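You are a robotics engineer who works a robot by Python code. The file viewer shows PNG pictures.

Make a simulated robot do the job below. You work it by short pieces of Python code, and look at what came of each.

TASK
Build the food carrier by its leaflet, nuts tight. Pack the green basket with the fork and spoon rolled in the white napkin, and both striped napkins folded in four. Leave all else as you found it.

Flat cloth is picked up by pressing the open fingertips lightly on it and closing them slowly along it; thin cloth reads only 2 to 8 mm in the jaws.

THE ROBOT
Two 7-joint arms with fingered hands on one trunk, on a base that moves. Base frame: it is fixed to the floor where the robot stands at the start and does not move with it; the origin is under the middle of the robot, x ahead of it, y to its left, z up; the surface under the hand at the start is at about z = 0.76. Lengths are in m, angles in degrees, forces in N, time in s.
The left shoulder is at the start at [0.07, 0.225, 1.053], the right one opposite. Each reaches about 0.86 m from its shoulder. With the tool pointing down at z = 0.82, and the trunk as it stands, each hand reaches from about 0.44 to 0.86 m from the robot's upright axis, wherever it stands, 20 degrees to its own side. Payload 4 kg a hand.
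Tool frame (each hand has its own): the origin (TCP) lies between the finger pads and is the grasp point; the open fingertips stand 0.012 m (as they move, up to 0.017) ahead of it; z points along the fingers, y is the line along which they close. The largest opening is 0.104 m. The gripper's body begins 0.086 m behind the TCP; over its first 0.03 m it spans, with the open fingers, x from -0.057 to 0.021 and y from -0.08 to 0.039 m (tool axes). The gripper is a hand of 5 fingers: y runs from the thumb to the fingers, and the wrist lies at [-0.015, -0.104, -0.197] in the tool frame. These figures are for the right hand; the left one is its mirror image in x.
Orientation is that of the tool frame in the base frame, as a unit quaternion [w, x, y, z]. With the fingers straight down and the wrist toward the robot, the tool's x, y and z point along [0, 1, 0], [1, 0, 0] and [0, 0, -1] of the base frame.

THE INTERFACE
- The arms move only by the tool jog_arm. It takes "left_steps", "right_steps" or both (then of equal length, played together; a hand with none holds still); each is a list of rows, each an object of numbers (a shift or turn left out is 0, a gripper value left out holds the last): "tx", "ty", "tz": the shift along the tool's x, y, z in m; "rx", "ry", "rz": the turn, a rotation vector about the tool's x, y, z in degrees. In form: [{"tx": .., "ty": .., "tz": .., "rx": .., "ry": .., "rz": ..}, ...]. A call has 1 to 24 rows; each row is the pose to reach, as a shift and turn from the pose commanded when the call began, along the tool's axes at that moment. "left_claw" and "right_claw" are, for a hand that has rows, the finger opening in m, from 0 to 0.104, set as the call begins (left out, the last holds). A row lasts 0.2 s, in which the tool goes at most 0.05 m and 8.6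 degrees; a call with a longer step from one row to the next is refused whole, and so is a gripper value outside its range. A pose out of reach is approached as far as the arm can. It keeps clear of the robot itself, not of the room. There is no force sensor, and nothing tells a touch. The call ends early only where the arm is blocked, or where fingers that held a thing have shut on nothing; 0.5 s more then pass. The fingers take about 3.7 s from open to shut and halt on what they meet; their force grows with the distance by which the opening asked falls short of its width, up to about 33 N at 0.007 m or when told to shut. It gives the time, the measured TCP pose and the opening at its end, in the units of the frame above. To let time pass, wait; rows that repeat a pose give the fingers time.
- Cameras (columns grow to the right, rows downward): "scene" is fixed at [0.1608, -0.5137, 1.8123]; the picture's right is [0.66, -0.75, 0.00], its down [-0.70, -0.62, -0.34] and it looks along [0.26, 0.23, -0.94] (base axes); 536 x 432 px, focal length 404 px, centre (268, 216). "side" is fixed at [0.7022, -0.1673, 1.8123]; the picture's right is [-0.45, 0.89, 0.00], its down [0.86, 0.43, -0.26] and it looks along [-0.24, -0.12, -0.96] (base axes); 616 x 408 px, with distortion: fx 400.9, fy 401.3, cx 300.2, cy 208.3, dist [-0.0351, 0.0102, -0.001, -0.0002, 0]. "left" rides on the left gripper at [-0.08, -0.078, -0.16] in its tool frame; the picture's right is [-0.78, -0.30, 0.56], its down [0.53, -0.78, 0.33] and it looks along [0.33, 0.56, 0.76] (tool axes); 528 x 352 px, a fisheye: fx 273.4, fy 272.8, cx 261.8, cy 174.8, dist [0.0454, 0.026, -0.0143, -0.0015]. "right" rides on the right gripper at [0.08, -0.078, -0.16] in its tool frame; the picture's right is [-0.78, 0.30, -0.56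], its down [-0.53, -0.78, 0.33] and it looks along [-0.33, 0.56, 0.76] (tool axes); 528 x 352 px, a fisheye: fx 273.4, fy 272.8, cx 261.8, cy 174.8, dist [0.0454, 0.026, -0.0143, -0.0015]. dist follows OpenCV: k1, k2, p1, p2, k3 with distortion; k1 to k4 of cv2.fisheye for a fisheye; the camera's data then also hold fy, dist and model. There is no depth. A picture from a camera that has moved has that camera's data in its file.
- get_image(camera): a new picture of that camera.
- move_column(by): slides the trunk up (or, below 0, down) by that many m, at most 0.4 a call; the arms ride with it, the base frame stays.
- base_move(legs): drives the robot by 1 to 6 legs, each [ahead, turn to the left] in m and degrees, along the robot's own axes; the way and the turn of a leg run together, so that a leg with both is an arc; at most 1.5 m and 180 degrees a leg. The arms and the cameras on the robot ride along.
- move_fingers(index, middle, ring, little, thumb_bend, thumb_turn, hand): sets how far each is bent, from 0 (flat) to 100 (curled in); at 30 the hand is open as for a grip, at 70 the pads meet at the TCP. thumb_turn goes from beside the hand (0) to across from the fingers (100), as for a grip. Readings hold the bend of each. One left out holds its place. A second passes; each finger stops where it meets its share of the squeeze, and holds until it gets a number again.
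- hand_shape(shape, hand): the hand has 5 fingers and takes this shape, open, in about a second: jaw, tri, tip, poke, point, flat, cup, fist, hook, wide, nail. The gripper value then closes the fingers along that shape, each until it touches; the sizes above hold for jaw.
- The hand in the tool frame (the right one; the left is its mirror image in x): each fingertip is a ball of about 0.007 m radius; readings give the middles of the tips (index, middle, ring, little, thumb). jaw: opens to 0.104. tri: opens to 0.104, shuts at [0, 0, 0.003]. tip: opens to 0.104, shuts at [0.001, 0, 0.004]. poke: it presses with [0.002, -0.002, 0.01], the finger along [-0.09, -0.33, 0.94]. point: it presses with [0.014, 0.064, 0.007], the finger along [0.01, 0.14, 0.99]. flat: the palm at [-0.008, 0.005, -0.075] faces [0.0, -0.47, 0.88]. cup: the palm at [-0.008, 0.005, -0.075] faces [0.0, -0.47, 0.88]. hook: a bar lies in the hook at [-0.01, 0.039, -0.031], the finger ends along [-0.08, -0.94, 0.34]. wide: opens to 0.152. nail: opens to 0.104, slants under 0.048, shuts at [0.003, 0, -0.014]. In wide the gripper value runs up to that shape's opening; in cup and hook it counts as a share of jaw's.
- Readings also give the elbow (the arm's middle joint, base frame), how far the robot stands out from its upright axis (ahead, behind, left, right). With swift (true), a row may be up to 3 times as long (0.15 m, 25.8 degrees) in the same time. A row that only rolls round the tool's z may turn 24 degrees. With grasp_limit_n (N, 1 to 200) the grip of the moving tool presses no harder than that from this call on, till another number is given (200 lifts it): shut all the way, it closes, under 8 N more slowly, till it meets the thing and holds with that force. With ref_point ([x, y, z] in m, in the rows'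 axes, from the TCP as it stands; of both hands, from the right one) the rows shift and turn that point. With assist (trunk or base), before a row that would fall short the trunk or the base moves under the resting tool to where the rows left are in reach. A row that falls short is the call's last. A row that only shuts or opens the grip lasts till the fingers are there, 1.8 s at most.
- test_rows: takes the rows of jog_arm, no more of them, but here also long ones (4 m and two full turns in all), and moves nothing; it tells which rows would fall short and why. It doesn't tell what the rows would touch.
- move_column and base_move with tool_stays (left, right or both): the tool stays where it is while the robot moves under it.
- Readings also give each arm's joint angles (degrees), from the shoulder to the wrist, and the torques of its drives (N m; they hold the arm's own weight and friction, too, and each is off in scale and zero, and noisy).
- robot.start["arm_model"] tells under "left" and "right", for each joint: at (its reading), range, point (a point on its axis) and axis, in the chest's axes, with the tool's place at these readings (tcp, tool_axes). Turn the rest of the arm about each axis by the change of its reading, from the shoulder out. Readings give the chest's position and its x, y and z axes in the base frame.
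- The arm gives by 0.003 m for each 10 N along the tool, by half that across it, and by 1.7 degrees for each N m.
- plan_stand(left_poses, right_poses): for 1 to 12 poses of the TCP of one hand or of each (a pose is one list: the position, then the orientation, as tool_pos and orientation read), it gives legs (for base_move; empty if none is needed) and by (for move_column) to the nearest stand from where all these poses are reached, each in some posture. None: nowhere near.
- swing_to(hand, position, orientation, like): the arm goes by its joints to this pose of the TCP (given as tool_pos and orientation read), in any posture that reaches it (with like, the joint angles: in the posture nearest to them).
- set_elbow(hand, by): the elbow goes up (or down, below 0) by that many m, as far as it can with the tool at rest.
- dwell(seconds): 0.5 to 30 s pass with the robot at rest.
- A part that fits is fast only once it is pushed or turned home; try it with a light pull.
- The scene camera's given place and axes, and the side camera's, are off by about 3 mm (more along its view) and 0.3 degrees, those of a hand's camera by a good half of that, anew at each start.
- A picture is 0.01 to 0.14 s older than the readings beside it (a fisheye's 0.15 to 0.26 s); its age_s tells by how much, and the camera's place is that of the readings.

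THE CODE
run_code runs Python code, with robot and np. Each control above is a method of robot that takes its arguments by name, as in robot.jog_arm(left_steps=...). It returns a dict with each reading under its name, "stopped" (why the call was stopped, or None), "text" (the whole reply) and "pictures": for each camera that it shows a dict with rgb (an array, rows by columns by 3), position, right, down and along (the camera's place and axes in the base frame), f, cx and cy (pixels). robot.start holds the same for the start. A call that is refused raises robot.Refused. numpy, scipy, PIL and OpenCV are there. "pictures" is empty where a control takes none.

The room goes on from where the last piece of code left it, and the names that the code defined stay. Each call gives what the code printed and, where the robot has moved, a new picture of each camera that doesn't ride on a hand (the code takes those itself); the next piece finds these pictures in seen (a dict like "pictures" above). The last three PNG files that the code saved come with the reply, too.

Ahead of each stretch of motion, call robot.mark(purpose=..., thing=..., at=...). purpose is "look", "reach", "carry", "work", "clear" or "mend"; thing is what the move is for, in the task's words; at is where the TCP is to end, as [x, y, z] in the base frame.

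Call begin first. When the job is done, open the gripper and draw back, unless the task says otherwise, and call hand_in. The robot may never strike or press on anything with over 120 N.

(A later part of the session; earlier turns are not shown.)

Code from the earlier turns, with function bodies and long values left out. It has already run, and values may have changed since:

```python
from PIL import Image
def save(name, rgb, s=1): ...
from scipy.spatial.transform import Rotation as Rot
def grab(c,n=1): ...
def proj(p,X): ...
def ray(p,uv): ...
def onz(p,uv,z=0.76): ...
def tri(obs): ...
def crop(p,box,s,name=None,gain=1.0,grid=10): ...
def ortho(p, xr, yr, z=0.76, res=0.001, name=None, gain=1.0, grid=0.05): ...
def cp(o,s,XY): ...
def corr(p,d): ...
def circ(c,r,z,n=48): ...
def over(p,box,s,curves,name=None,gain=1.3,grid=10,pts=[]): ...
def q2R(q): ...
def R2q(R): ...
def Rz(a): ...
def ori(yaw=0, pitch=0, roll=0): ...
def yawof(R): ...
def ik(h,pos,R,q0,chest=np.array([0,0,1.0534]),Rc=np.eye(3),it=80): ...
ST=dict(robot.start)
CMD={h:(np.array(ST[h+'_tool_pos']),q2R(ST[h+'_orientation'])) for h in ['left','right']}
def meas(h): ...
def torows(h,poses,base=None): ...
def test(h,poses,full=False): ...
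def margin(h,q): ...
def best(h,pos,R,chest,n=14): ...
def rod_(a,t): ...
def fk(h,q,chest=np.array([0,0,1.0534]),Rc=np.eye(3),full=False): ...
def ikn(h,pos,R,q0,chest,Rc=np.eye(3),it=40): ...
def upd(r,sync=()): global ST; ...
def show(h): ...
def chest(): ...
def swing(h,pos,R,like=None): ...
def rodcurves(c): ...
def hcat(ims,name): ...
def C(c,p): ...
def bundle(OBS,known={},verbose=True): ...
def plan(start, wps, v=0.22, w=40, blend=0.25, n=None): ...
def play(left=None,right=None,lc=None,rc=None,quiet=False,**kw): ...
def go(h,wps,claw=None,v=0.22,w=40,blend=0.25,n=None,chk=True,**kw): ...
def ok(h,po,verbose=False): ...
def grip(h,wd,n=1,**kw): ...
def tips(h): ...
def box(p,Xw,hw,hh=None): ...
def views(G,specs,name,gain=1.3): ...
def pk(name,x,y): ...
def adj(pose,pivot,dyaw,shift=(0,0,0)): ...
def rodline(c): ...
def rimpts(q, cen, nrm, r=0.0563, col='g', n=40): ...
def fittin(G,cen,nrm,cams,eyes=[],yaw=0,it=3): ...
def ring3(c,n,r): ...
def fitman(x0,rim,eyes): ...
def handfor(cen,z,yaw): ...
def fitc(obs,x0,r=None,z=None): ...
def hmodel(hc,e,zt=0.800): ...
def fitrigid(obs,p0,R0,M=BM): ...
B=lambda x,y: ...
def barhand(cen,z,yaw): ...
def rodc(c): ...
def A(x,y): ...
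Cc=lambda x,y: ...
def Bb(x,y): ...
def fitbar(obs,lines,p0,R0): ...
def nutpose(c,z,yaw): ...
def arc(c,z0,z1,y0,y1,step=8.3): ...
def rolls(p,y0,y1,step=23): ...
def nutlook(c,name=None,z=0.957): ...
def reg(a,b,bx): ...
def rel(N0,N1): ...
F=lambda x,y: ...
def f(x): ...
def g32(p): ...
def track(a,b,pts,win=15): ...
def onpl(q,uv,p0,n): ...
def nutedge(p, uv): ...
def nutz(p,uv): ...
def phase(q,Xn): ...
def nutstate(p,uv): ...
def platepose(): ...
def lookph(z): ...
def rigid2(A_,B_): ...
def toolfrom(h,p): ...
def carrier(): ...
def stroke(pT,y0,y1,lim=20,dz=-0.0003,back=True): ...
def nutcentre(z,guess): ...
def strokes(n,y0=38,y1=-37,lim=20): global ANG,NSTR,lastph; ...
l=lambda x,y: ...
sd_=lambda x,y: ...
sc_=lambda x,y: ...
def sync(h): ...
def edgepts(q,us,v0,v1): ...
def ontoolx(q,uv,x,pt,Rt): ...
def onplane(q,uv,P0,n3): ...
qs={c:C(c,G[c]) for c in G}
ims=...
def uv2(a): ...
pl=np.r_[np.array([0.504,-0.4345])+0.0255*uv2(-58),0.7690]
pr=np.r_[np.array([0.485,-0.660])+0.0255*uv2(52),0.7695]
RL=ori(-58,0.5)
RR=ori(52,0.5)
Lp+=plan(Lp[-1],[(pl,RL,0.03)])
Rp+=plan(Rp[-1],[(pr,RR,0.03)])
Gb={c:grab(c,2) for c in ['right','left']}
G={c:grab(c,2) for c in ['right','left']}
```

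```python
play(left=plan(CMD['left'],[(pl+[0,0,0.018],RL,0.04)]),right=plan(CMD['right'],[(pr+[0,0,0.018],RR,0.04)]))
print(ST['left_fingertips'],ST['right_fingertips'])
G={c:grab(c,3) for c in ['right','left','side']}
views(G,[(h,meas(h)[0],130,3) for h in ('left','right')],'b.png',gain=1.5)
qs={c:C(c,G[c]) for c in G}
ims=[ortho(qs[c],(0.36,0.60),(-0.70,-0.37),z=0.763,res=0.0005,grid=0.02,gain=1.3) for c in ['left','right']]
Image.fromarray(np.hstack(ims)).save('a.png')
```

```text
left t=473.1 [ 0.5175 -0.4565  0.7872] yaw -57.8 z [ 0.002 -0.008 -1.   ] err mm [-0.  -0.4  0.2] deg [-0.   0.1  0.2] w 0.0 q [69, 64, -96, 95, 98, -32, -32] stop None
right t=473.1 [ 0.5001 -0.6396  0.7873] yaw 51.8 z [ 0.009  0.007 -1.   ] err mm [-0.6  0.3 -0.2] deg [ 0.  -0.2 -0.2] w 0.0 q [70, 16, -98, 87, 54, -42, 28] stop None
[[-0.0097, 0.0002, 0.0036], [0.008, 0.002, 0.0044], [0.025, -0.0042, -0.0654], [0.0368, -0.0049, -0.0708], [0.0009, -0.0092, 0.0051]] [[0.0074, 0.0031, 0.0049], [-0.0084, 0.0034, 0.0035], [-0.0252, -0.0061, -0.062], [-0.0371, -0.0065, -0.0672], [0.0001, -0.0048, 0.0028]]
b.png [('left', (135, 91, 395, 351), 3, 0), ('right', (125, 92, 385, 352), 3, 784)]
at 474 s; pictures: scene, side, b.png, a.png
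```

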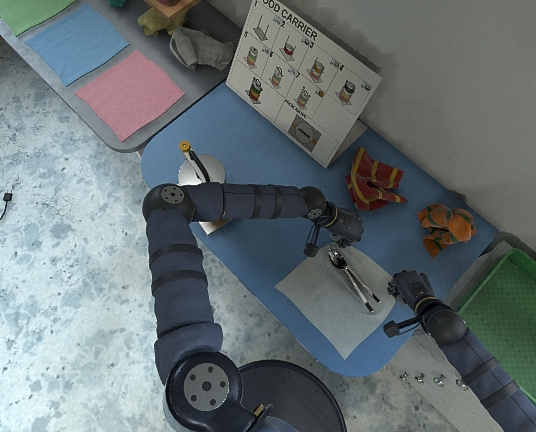

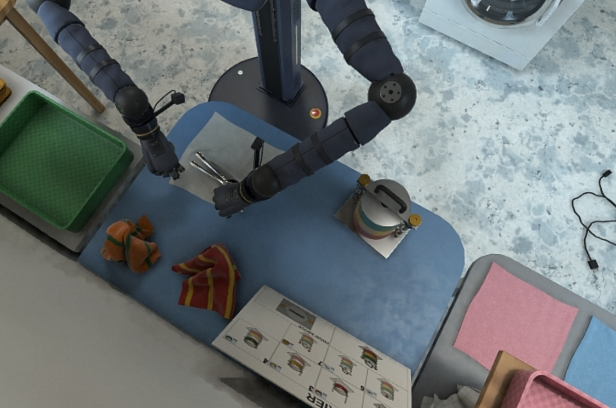

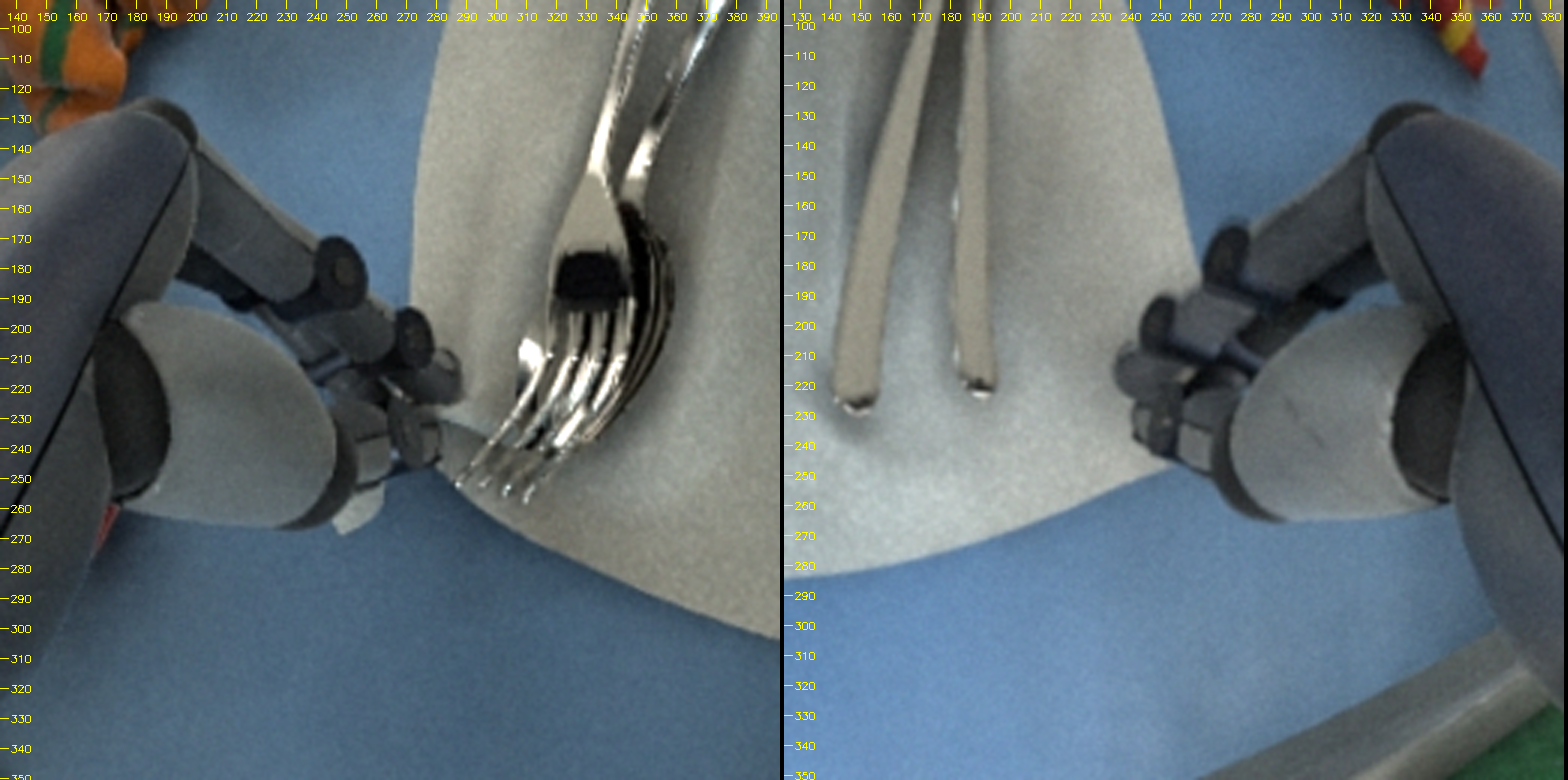

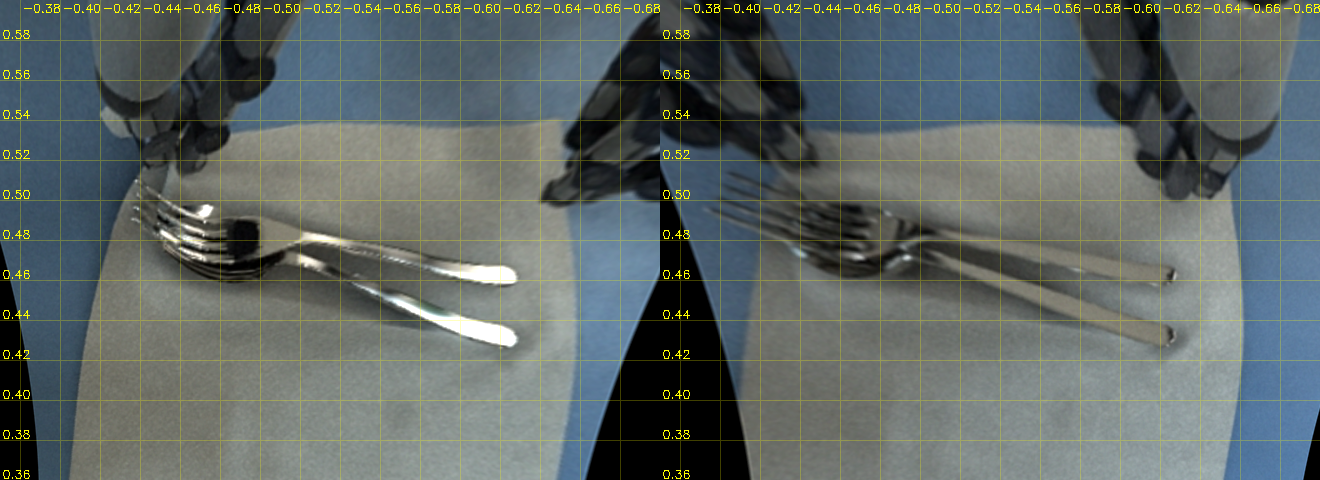

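```python
pr=np.r_[np.array([0.484,-0.649])+0.0345*uv2(50.3),0.7695]; RR=ori(50.3,0)
robot.mark(purpose='mend',thing='white napkin',at=pr.tolist())
Rp=plan(CMD['right'],[(pr+[0,0,0.022],RR,0.02),(pr+[0,0,0.016],RR,0.02)],w=12,n=10)
Rp+=plan(Rp[-1],[(pr,RR,0.04)])
play(right=Rp,rc=0.055,grasp_limit_n=20)
print(tips('right')[[0,1,4]]); print(ST['right_fingertips'])
Gb={c:grab(c,2) for c in ['right','left']}
robot.mark(purpose='work',thing='white napkin',at=pr.tolist())
play(right=[CMD['right']],rc=0.028)
print(tips('right')[[0,1,4]]); print(ST['right_fingertips'])
G={c:grab(c,2) for c in ['right','left']}
X=meas('right')[0]
hcat([over(C('right',x['right']),(165,135,345,315),4,[],gain=1.5) for x in (Gb,G)],'a.png')
hcat([over(C('left',x['left']),box(C('left',x['left']),X,60),6,[],gain=1.5) for x in (Gb,G)],'b.png')
```

```text
right t=476.9 [ 0.5053 -0.621   0.7719] yaw 50.3 z [ 0.003  0.003 -1.   ] err mm [-0.7  1.5  2.4] deg [ 0.2 -0.2 -0. ] w 0.0546 q [68, 12, -97, 82, 53, -42, 29] stop None
[[ 0.5202 -0.5882  0.7679]
 [ 0.5331 -0.5997  0.7676]
 [ 0.4823 -0.6483  0.7687]]
[[0.0095, 0.0347, 0.0041], [-0.0078, 0.0341, 0.0045], [-0.0252, -0.0071, -0.0546], [-0.0379, -0.0079, -0.0621], [0.0003, -0.0357, 0.003]]
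right t=478.1 [ 0.505  -0.6208  0.7698] yaw 50.4 z [-0.001  0.004 -1.   ] err mm [-1.   1.7  0.3] deg [0.3 0.  0.1] w 0.0221 q [68, 12, -97, 82, 53, -42, 29] stop None
[[ 0.5073 -0.6049  0.7679]
 [ 0.5174 -0.6201  0.7704]
 [ 0.5036 -0.6171  0.7754]]
[[0.0083, 0.0137, 0.002], [-0.0091, 0.0085, -0.0006], [-0.0249, -0.0073, -0.061], [-0.0365, -0.0077, -0.066], [0.0035, 0.002, -0.0056]]
at 479 s; pictures: scene, side, a.png, b.png
```

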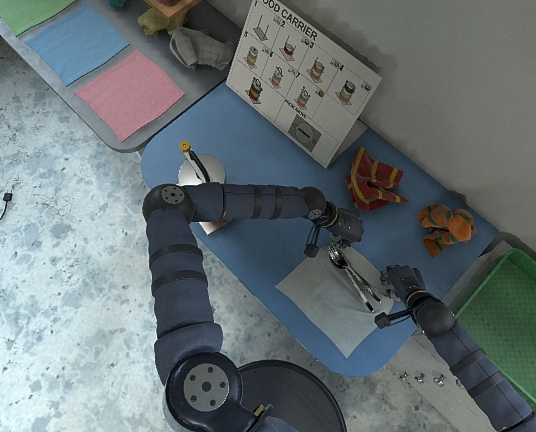

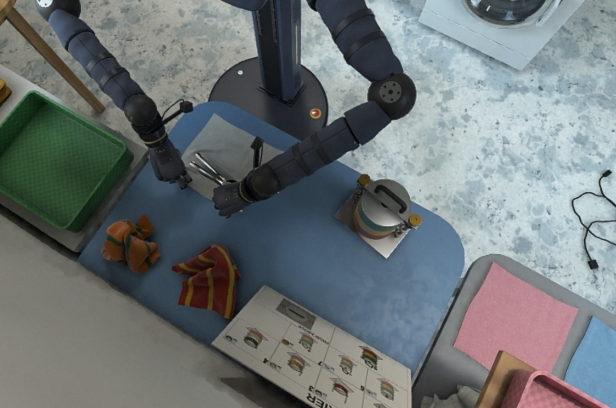

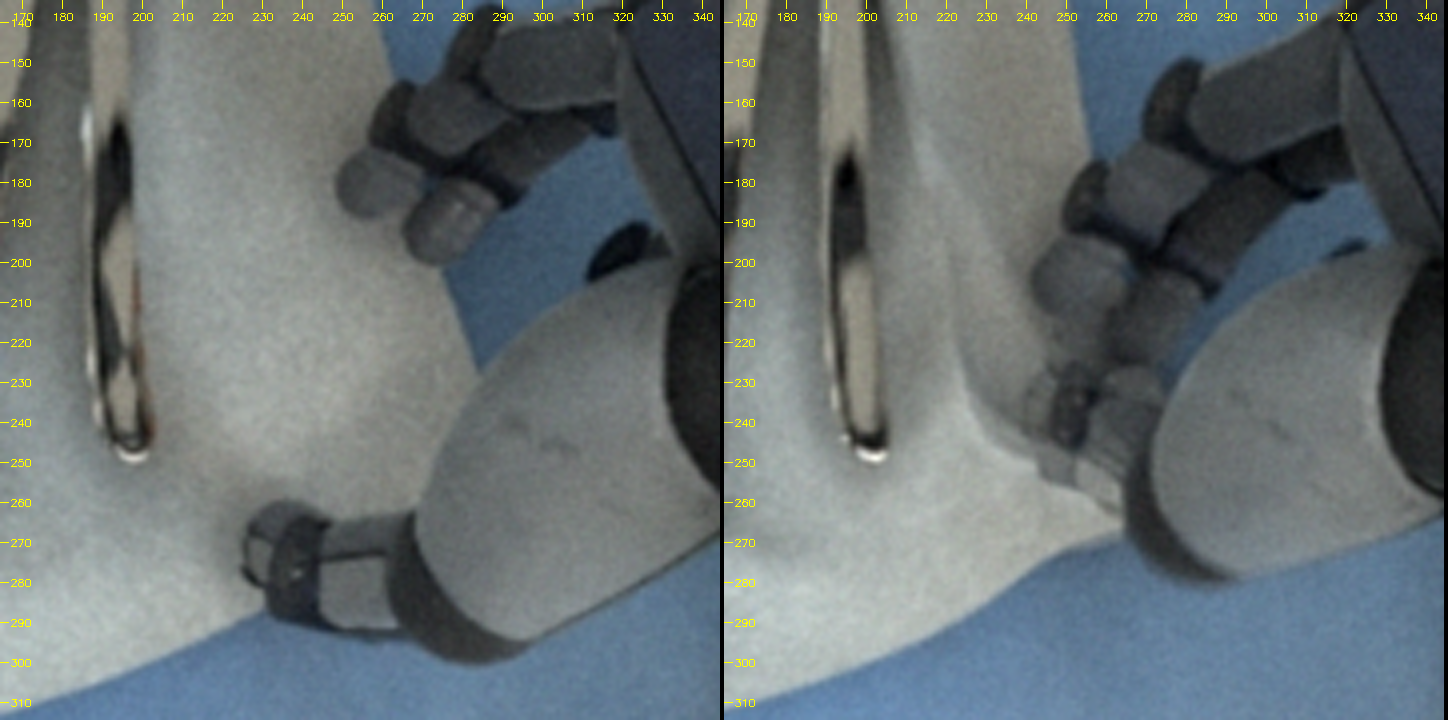

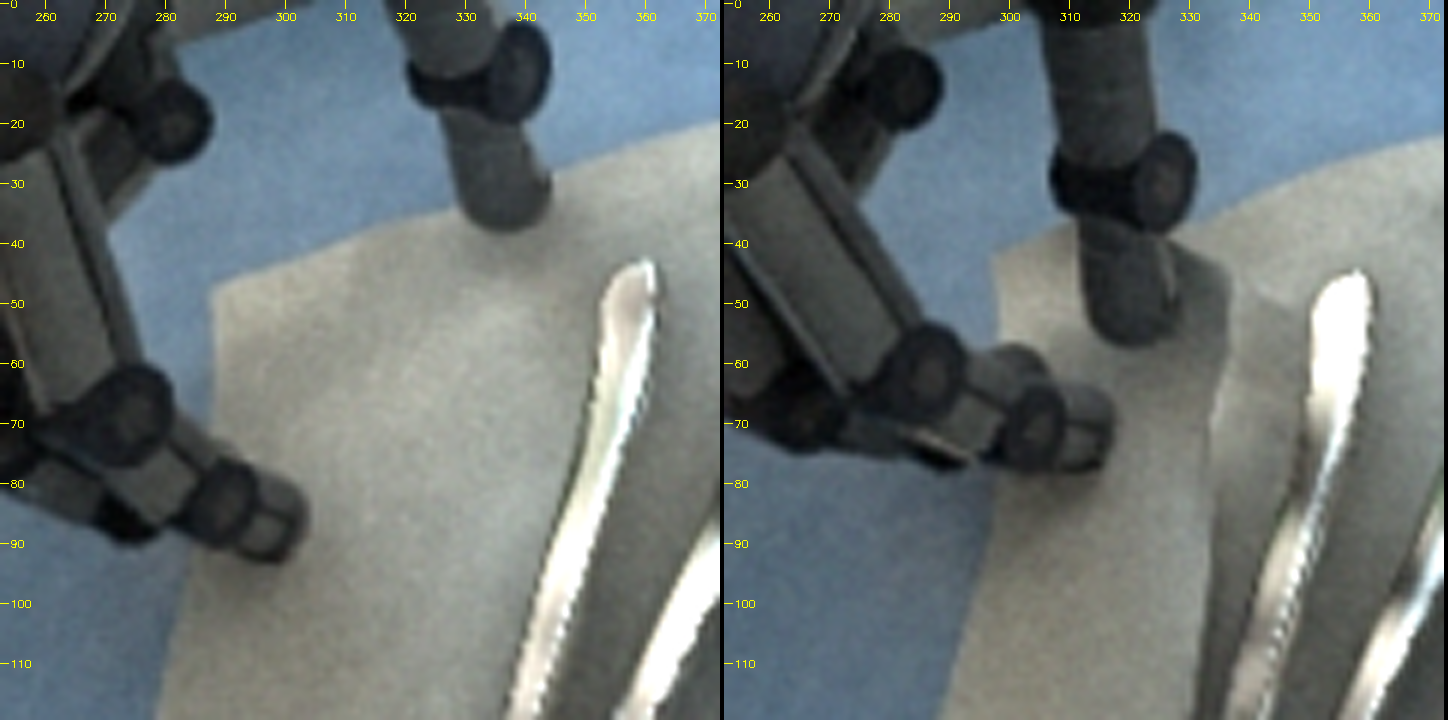

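```python
r=upd(robot.get_image(camera='right')); print(ST['right_fingertips'],ST['right_width'],ST['right_bend'],ST['right_tool_pos'])
G={c:grab(c,4) for c in ['right','left','side']}
views(G,[('right',X,90,4),('left',X,60,6),('side',X,30,10)],'a.png',gain=1.5)
```

```text
[[0.0083, 0.0137, 0.002], [-0.0091, 0.0085, -0.0006], [-0.0249, -0.0073, -0.061], [-0.0365, -0.0077, -0.066], [0.0035, 0.002, -0.0056]] 0.0221 [68.0, 71.0, 98.0, 99.0, 85.0, 100.0] [0.505, -0.6208, 0.7698]
a.png [('right', (164, 135, 344, 315), 4, 0), ('left', (253, 0, 373, 120), 6, 724), ('side', (153, 144, 213, 204), 10, 1448)]
at 479 s; pictures: none, as the robot has not moved
```

```python
views(G,[('right',X,90,4),('left',X,60,6),('side',X,30,10)],'c.png',gain=1.5)
print(r.keys())
```

```text
c.png [('right', (164, 135, 344, 315), 4, 0), ('left', (253, 0, 373, 120), 6, 724), ('side', (153, 144, 213, 204), 10, 1448)]
dict_keys(['stopped', 'text', 'taken', 'pictures'])
at 479 s; pictures: none, as the robot has not moved
```

View /tmp/a.png

```text
The path /tmp/a.png does not exist. Please provide a valid path.
```

```python
views(G,[('right',X,90,4),('left',X,60,6)],'a.png',gain=1.5)
```

```text
a.png [('right', (164, 135, 344, 315), 4, 0), ('left', (253, 0, 373, 120), 6, 724)]
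at 479 s; pictures: a.png
```

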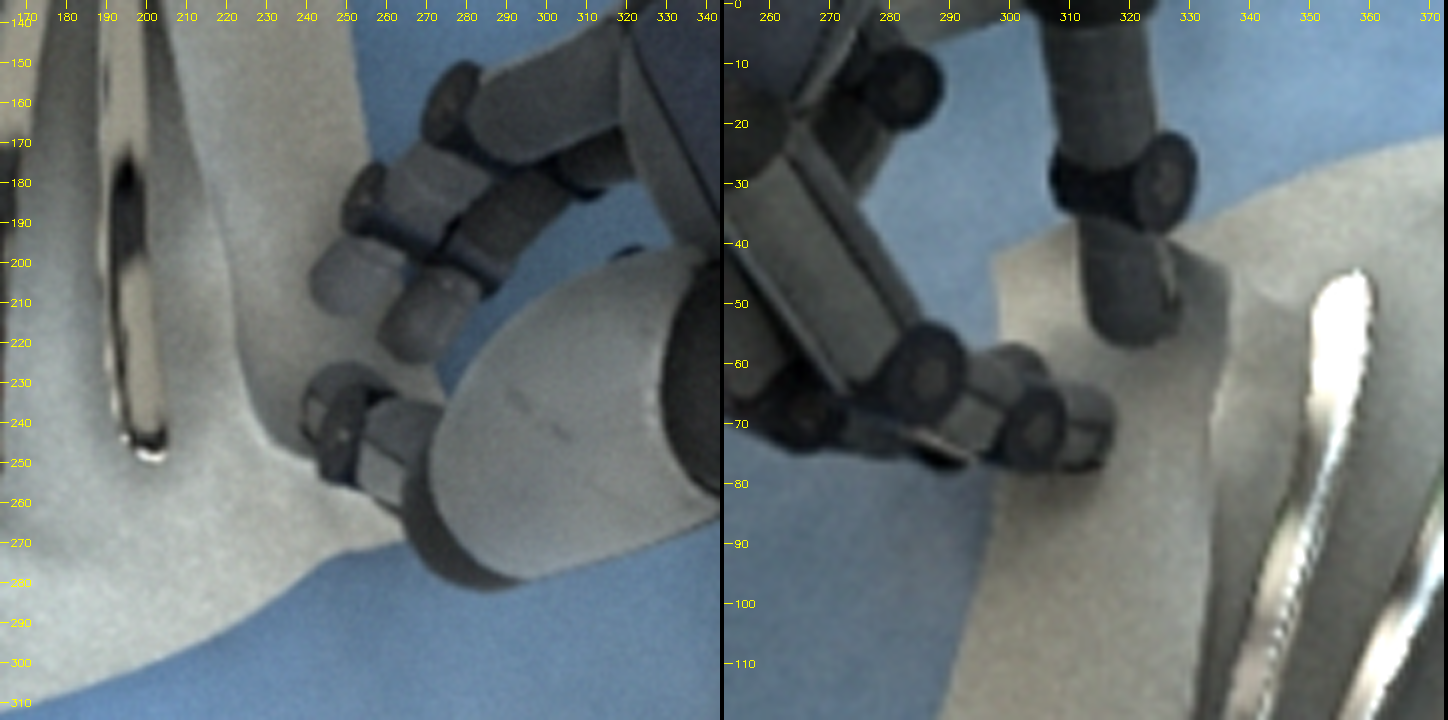

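```python
robot.mark(purpose='mend',thing='white napkin',at=[0.497,-0.632,0.771])
p,R=CMD['right']
go('right',[(p+[0,0,0.022],R,0.06)])
go('right',[([0.498,-0.63,0.793],ori(40,1),0.03)],claw=0.046,n=4)
print(tips('right')[[0,1,4]])
G={c:grab(c,4) for c in ['right','left']}
X=meas('right')[0]-[0,0,0.02]; P_=[np.r_[t[:2],0.763] for t in tips('right')[[0,1,4]]]
views(G,[('right',X,90,4,[],P_),('left',X,60,6,[],P_)],'a.png',gain=1.5)
qs={c:C(c,G[c]) for c in G}
ims=[ortho(qs[c],(0.40,0.58),(-0.70,-0.52),z=0.763,res=0.0003,grid=0.02,gain=1.3) for c in ['left','right']]
Image.fromarray(np.hstack(ims)).save('b.png')
```

```text
right t=479.9 [ 0.5056 -0.622   0.7904] yaw 50.3 z [-0.002  0.001 -1.   ] err mm [-0.4  0.5 -1.1] deg [ 0.   0.1 -0. ] w 0.0255 q [71, 12, -97, 84, 54, -43, 30] stop None
right t=481.2 [ 0.4977 -0.6295  0.792 ] yaw 39.9 z [ 0.011  0.015 -1.   ] err mm [-0.3  0.5 -1. ] deg [ 0.2  0.1 -0.1] w 0.0432 q [68, 14, -95, 90, 42, -50, 46] stop None
[[ 0.5151 -0.6038  0.7889]
 [ 0.5261 -0.6163  0.7882]
 [ 0.4739 -0.649   0.7885]]
a.png [('right', (151, 140, 331, 320), 4, 0), ('left', (259, 0, 379, 120), 6, 724)]
at 481 s; pictures: scene, side, a.png, b.png
```

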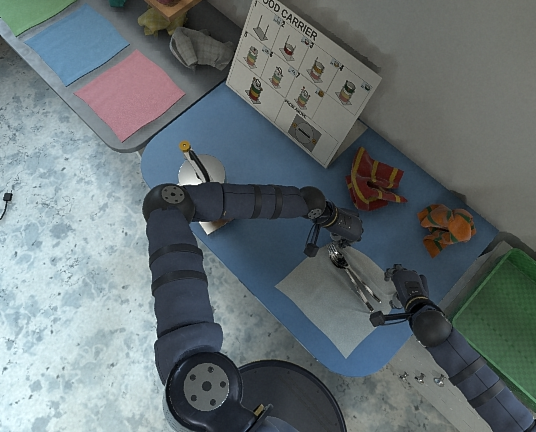

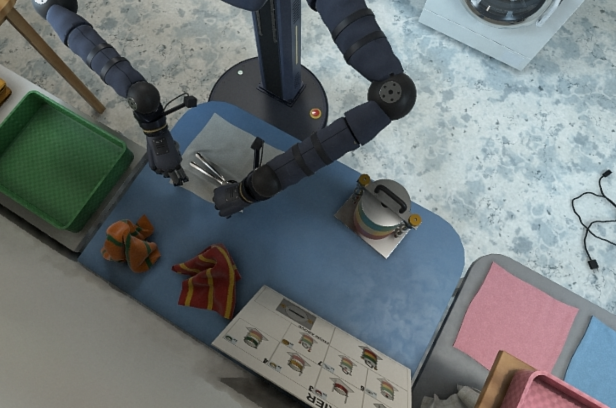

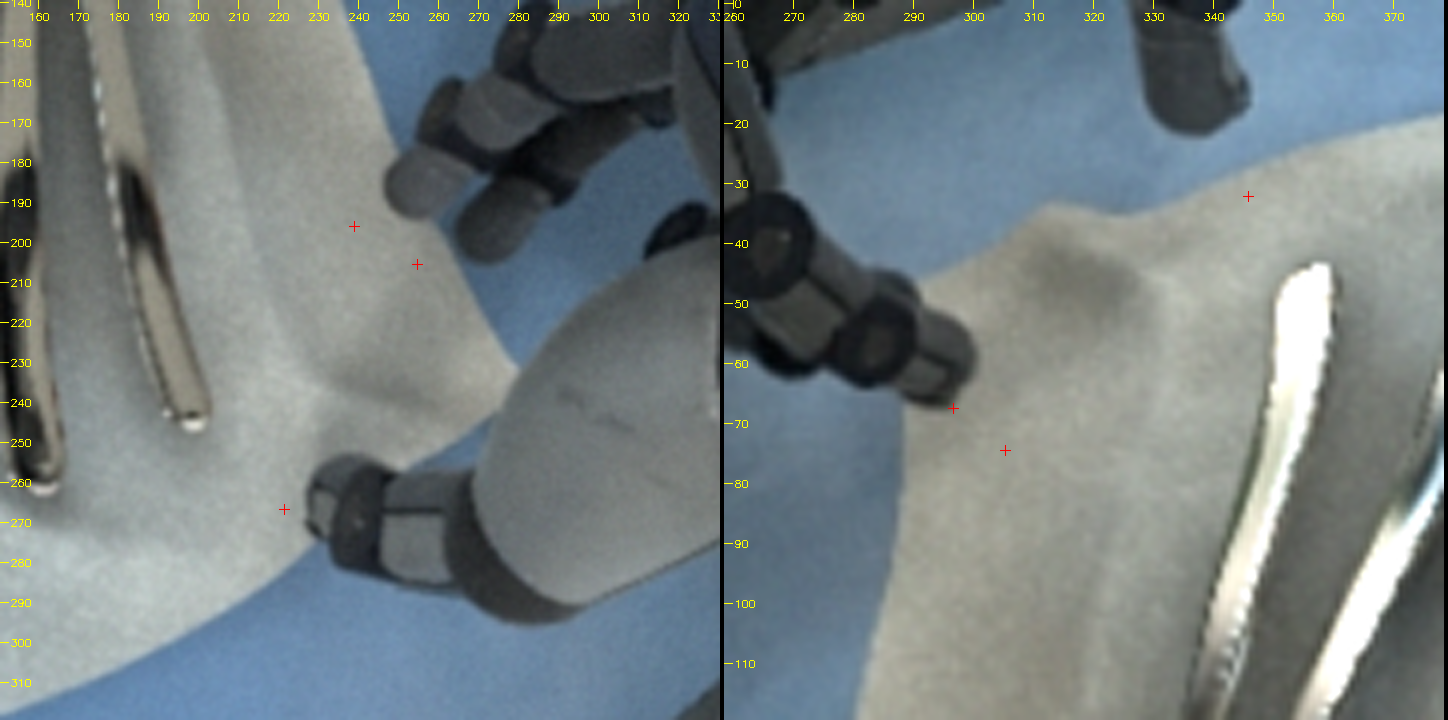

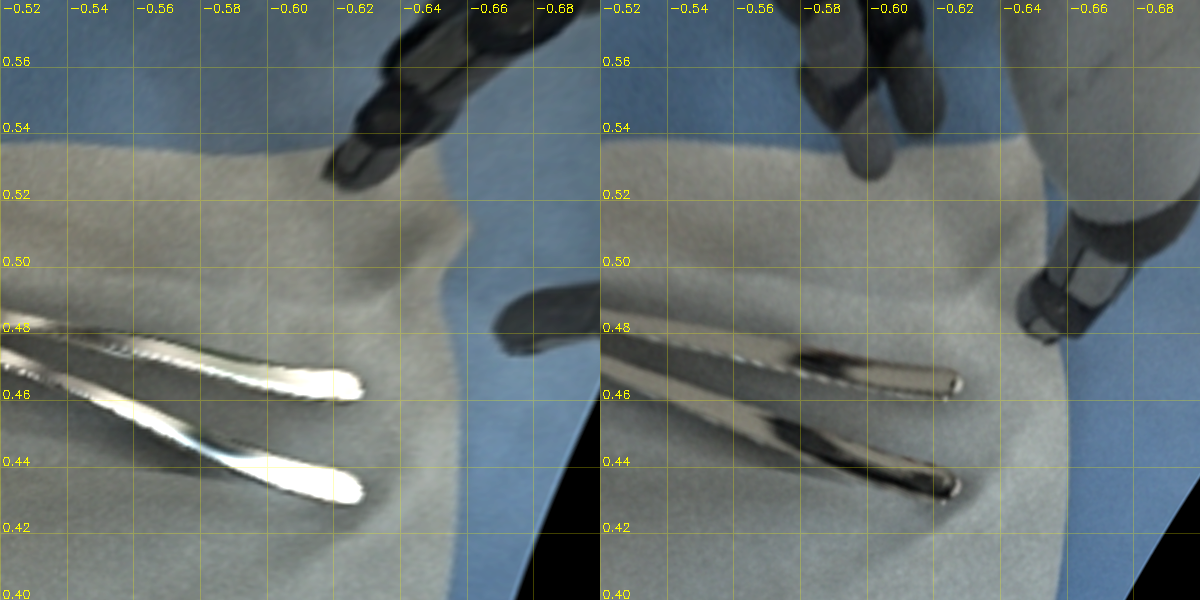

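```python
pr=np.array([0.499,-0.632,0.7712]); RR=ori(36,1)
robot.mark(purpose='work',thing='white napkin',at=pr.tolist())
go('right',[(pr,RR,0.04)])
print(tips('right')[[0,1,4]])
ims=[over(C('right',grab('right',1)),(185,160,305,290),3,[],gain=1.5)]
for k in range(3):
    play(right=[CMD['right']],rc=0.0,grasp_limit_n=4)
    print(ST['right_fingertips'])
    ims.append(over(C('right',grab('right',1)),(185,160,305,290),3,[],gain=1.5))
    if ST['right_width']<0.006: break
hcat(ims,'a.png')
G={c:grab(c,3) for c in ['right','left']}
views(G,[('right',X,90,4),('left',X,60,6)],'b.png',gain=1.5)
```

```text
right t=482.5 [ 0.4981 -0.6313  0.7727] yaw 36.3 z [ 0.011  0.012 -1.   ] err mm [-0.9  0.7  1.5] deg [0.1 0.2 0.3] w 0.0434 q [65, 13, -95, 88, 37, -51, 50] stop None
[[ 0.5171 -0.6068  0.7695]
 [ 0.5273 -0.6199  0.7689]
 [ 0.4739 -0.6487  0.7686]]
right t=485.0 [ 0.4978 -0.6304  0.7729] yaw 36.3 z [ 0.012  0.014 -1.   ] err mm [-1.2  1.6  1.7] deg [0.2 0.1 0.3] w 0.0 q [65, 13, -95, 88, 37, -51, 50] stop None
[[0.0099, 0.0012, 0.0039], [-0.0083, 0.0041, 0.004], [-0.025, -0.0062, -0.0596], [-0.0362, -0.0072, -0.0648], [-0.0016, -0.0089, 0.0038]]
b.png [('right', (164, 134, 344, 314), 4, 0), ('left', (259, 0, 379, 120), 6, 724)]
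at 485 s; pictures: scene, side, a.png, b.png
```

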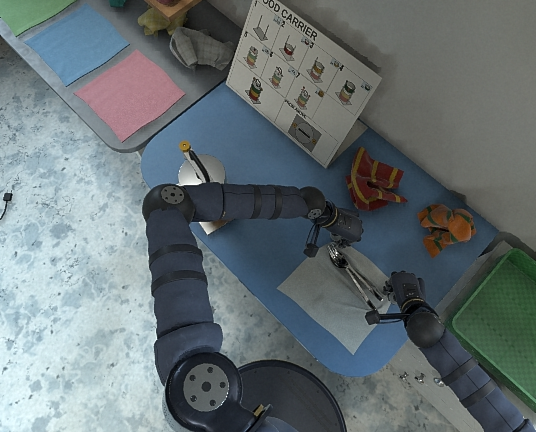

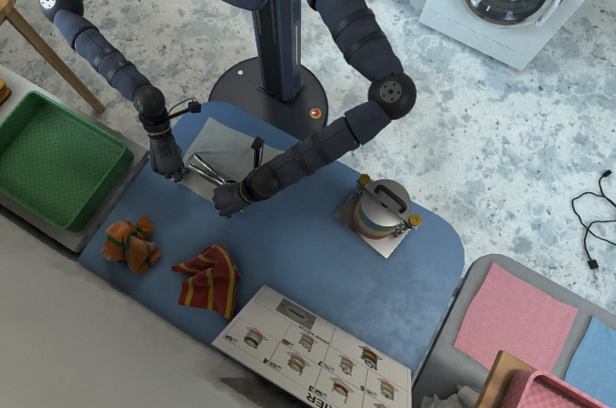

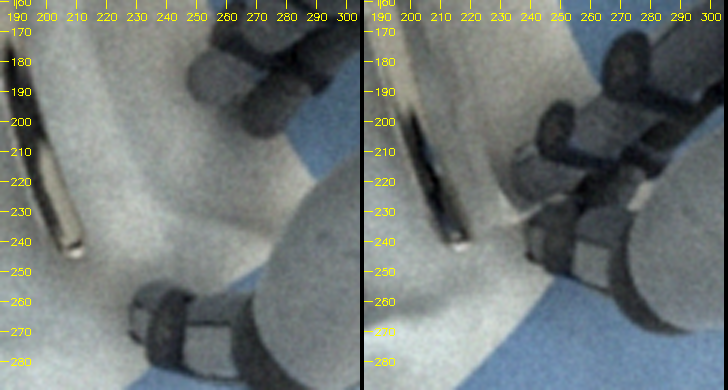

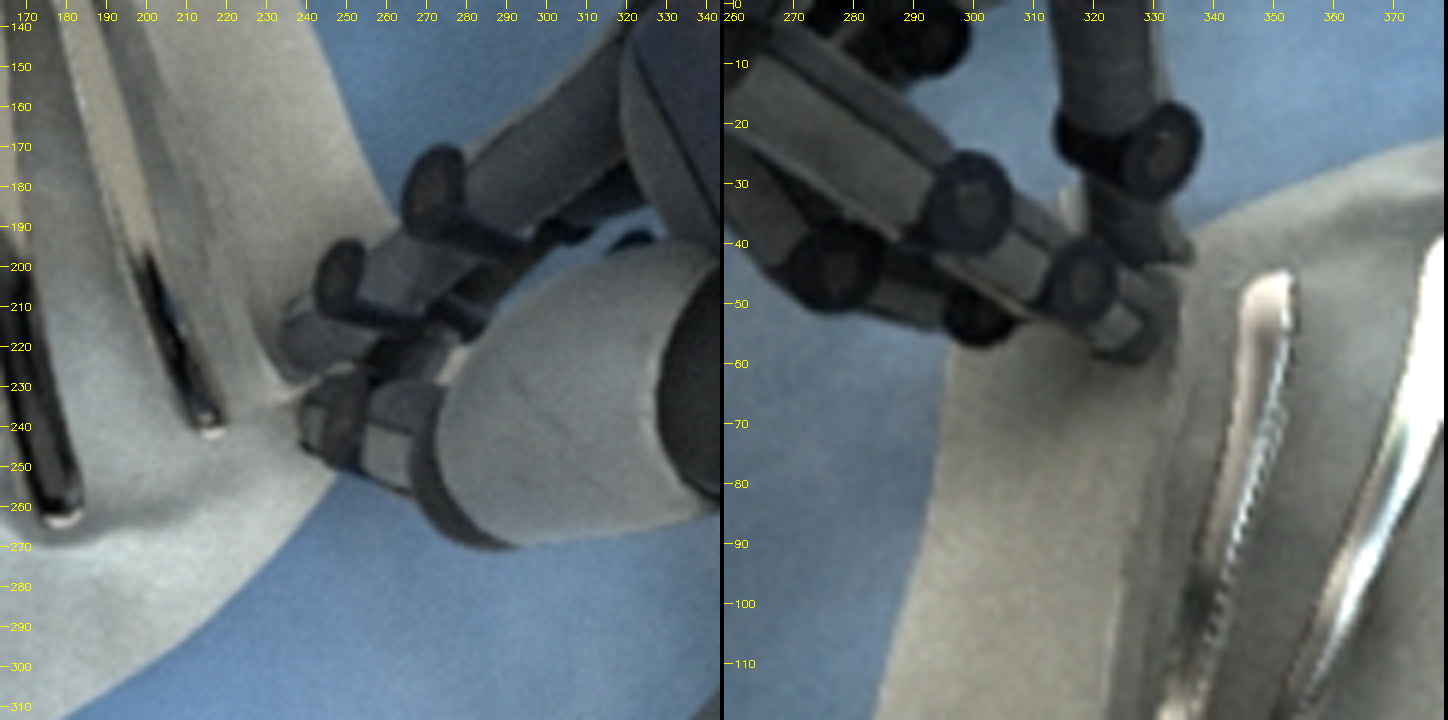

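```python
robot.mark(purpose='work',thing='white napkin',at=[0.44,-0.45,0.80])
L0=CMD['left'][0].copy(); R0=CMD['right'][0].copy()
Lp=plan(CMD['left'],[([0.514,-0.454,0.805],ori(-58,0.5),0.03),([0.492,-0.448,0.825],ori(-55,3),0.05)],n=8)
Rp=plan(CMD['right'],[([0.497,-0.630,0.80],ori(36,1),0.05),([0.475,-0.625,0.82],ori(36,3),0.05)],n=8)
play(left=Lp,right=Rp,lc=0,rc=0,grasp_limit_n=15)
print(ST['left_fingertips'],ST['right_fingertips'])
G={c:grab(c,3) for c in ['right','left','side','scene']}
hcat([np.clip(G[c]['rgb']*1.4,0,255).astype(np.uint8) for c in ('left','right')],'a.png')
Image.open('a.png').resize((1900,633),Image.BICUBIC).save('a.png')
X=np.array([0.45,-0.535,0.77])
views(G,[('scene',X,75,5),('side',X,75,5)],'b.png',gain=1.3)
```

```text
left t=487.1 [ 0.4925 -0.4482  0.8249] yaw -55.2 z [ 0.031 -0.047 -0.998] err mm [ 0.5 -0.2 -0.1] deg [-0.2 -0.1 -0.2] w 0.0 q [71, 72, -95, 105, 95, -31, -26] stop None
right t=487.1 [ 0.4745 -0.6244  0.8189] yaw 36.3 z [ 0.039  0.028 -0.999] err mm [-0.5  0.6 -1.1] deg [-0.2  0.2  0.3] w 0.0 q [68, 15, -93, 98, 36, -58, 55] stop None
[[-0.0098, 0.0008, 0.0042], [0.0099, -0.002, 0.0029], [0.025, -0.0042, -0.0654], [0.0368, -0.0049, -0.0708], [-0.0014, -0.0091, 0.0046]] [[0.0108, -0.0014, 0.0025], [-0.0125, 0.0017, 0.0037], [-0.025, -0.005, -0.0647], [-0.0374, -0.0058, -0.0698], [-0.0022, -0.0074, 0.0032]]
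b.png [('scene', (274, 207, 424, 357), 5, 0), ('side', (145, 96, 295, 246), 5, 754)]
at 488 s; pictures: scene, side, a.png, b.png
```

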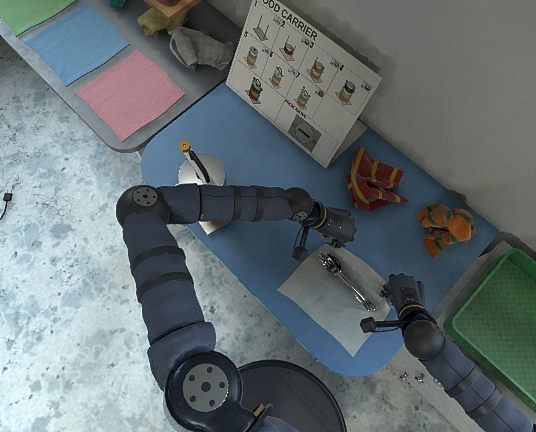

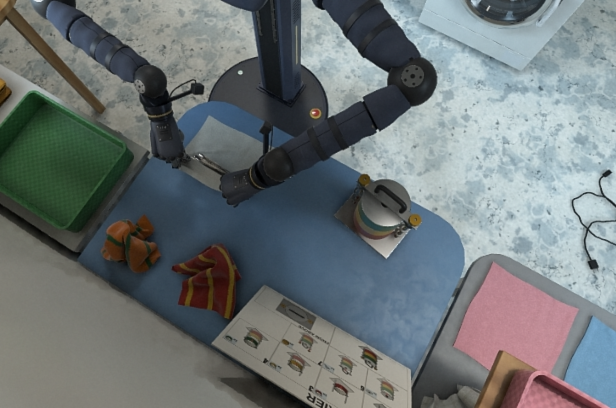

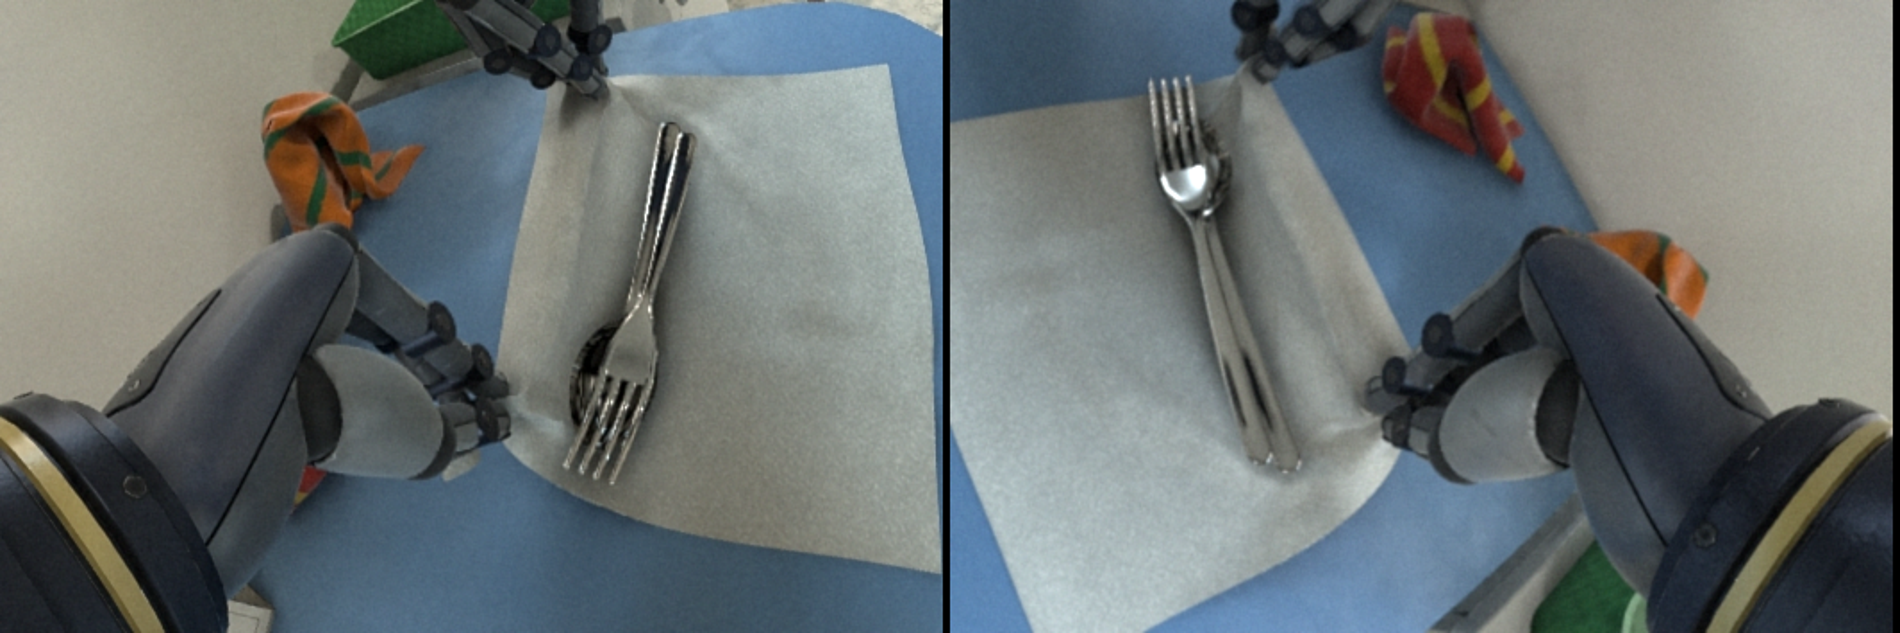

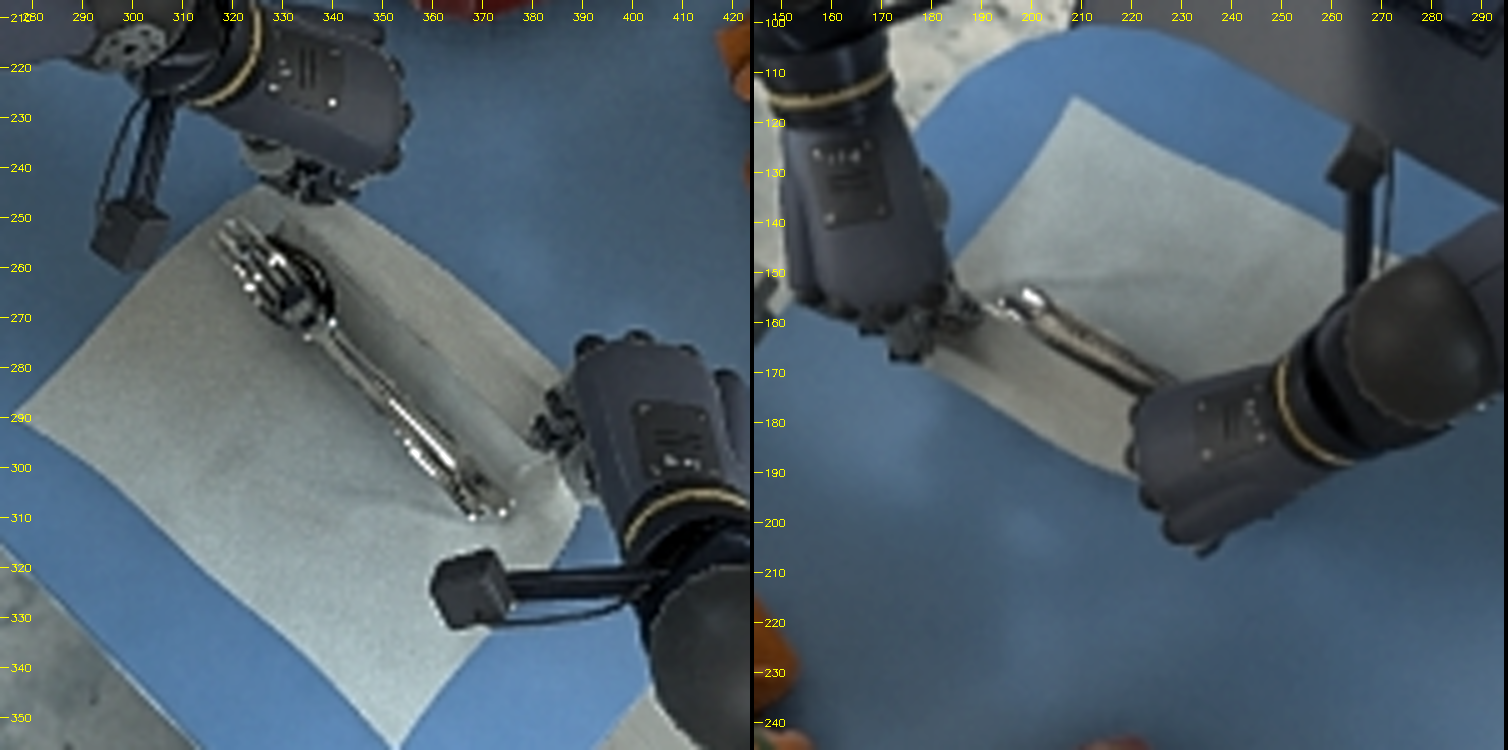

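```python
def Ry(a): return Rot.from_euler('y',a,degrees=True).as_matrix()
RL=Ry(-32)@ori(-55,0); RR=Ry(-32)@ori(38,0)
Lp=plan(CMD['left'],[([0.465,-0.446,0.82],Ry(-18)@ori(-55,0),0.04),([0.436,-0.444,0.802],RL,0.04)],w=22,n=10)
Rp=plan(CMD['right'],[([0.448,-0.623,0.813],Ry(-18)@ori(37,0),0.04),([0.419,-0.620,0.792],RR,0.04)],w=22,n=10)
a,b=ok('right',Rp),ok('left',Lp); print(a,b,len(Rp),len(Lp))
if a and b: play(left=Lp,right=Rp)
print(ST['left_fingertips'],ST['right_fingertips'],ST['left_elbow'])
def look(X=np.array([0.45,-0.535,0.77]),hw=75,n=3,s=5,gain=1.4):
    global G,qs
    G={c:grab(c,n) for c in ['right','left','side','scene']}; qs={c:C(c,G[c]) for c in G}
    hcat([np.clip(G[c]['rgb']*gain,0,255).astype(np.uint8) for c in ('left','right')],'a.png')
    Image.open('a.png').resize((1900,631),Image.BICUBIC).save('a.png')
    views(G,[('scene',np.array(X),hw,s),('side',np.array(X),hw,s)],'b.png',gain=1.3)
look()
```

```text
True True 10 10
left t=491.3 [ 0.4362 -0.4434  0.8022] yaw -59.5 z [ 0.531 -0.003 -0.848] err mm [0.2 0.6 0.2] deg [-0.1 -0.1 -0.2] w 0.0 q [18, 81, -63, 123, -33, -17, 67] stop None
right t=491.3 [ 0.418  -0.6196  0.7911] yaw 42.3 z [ 0.53   0.001 -0.848] err mm [-1.   0.4 -0.9] deg [ 0.2  0.  -0.3] w 0.0 q [55, 14, -106, 110, -17, -73, 71] stop None
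[[-0.0072, 0.0036, 0.0052], [0.0071, -0.0009, 0.0037], [0.025, -0.0042, -0.0654], [0.0368, -0.0049, -0.0708], [-0.001, -0.0092, 0.0036]] [[0.0108, -0.0014, 0.0025], [-0.0125, 0.0017, 0.0037], [-0.025, -0.005, -0.0647], [-0.0374, -0.0058, -0.0698], [-0.0022, -0.0074, 0.0032]] [0.124, -0.146, 1.11]
b.png [('scene', (274, 207, 424, 357), 5, 0), ('side', (145, 96, 295, 246), 5, 754)]
at 491 s; pictures: scene, side, a.png, b.png
```

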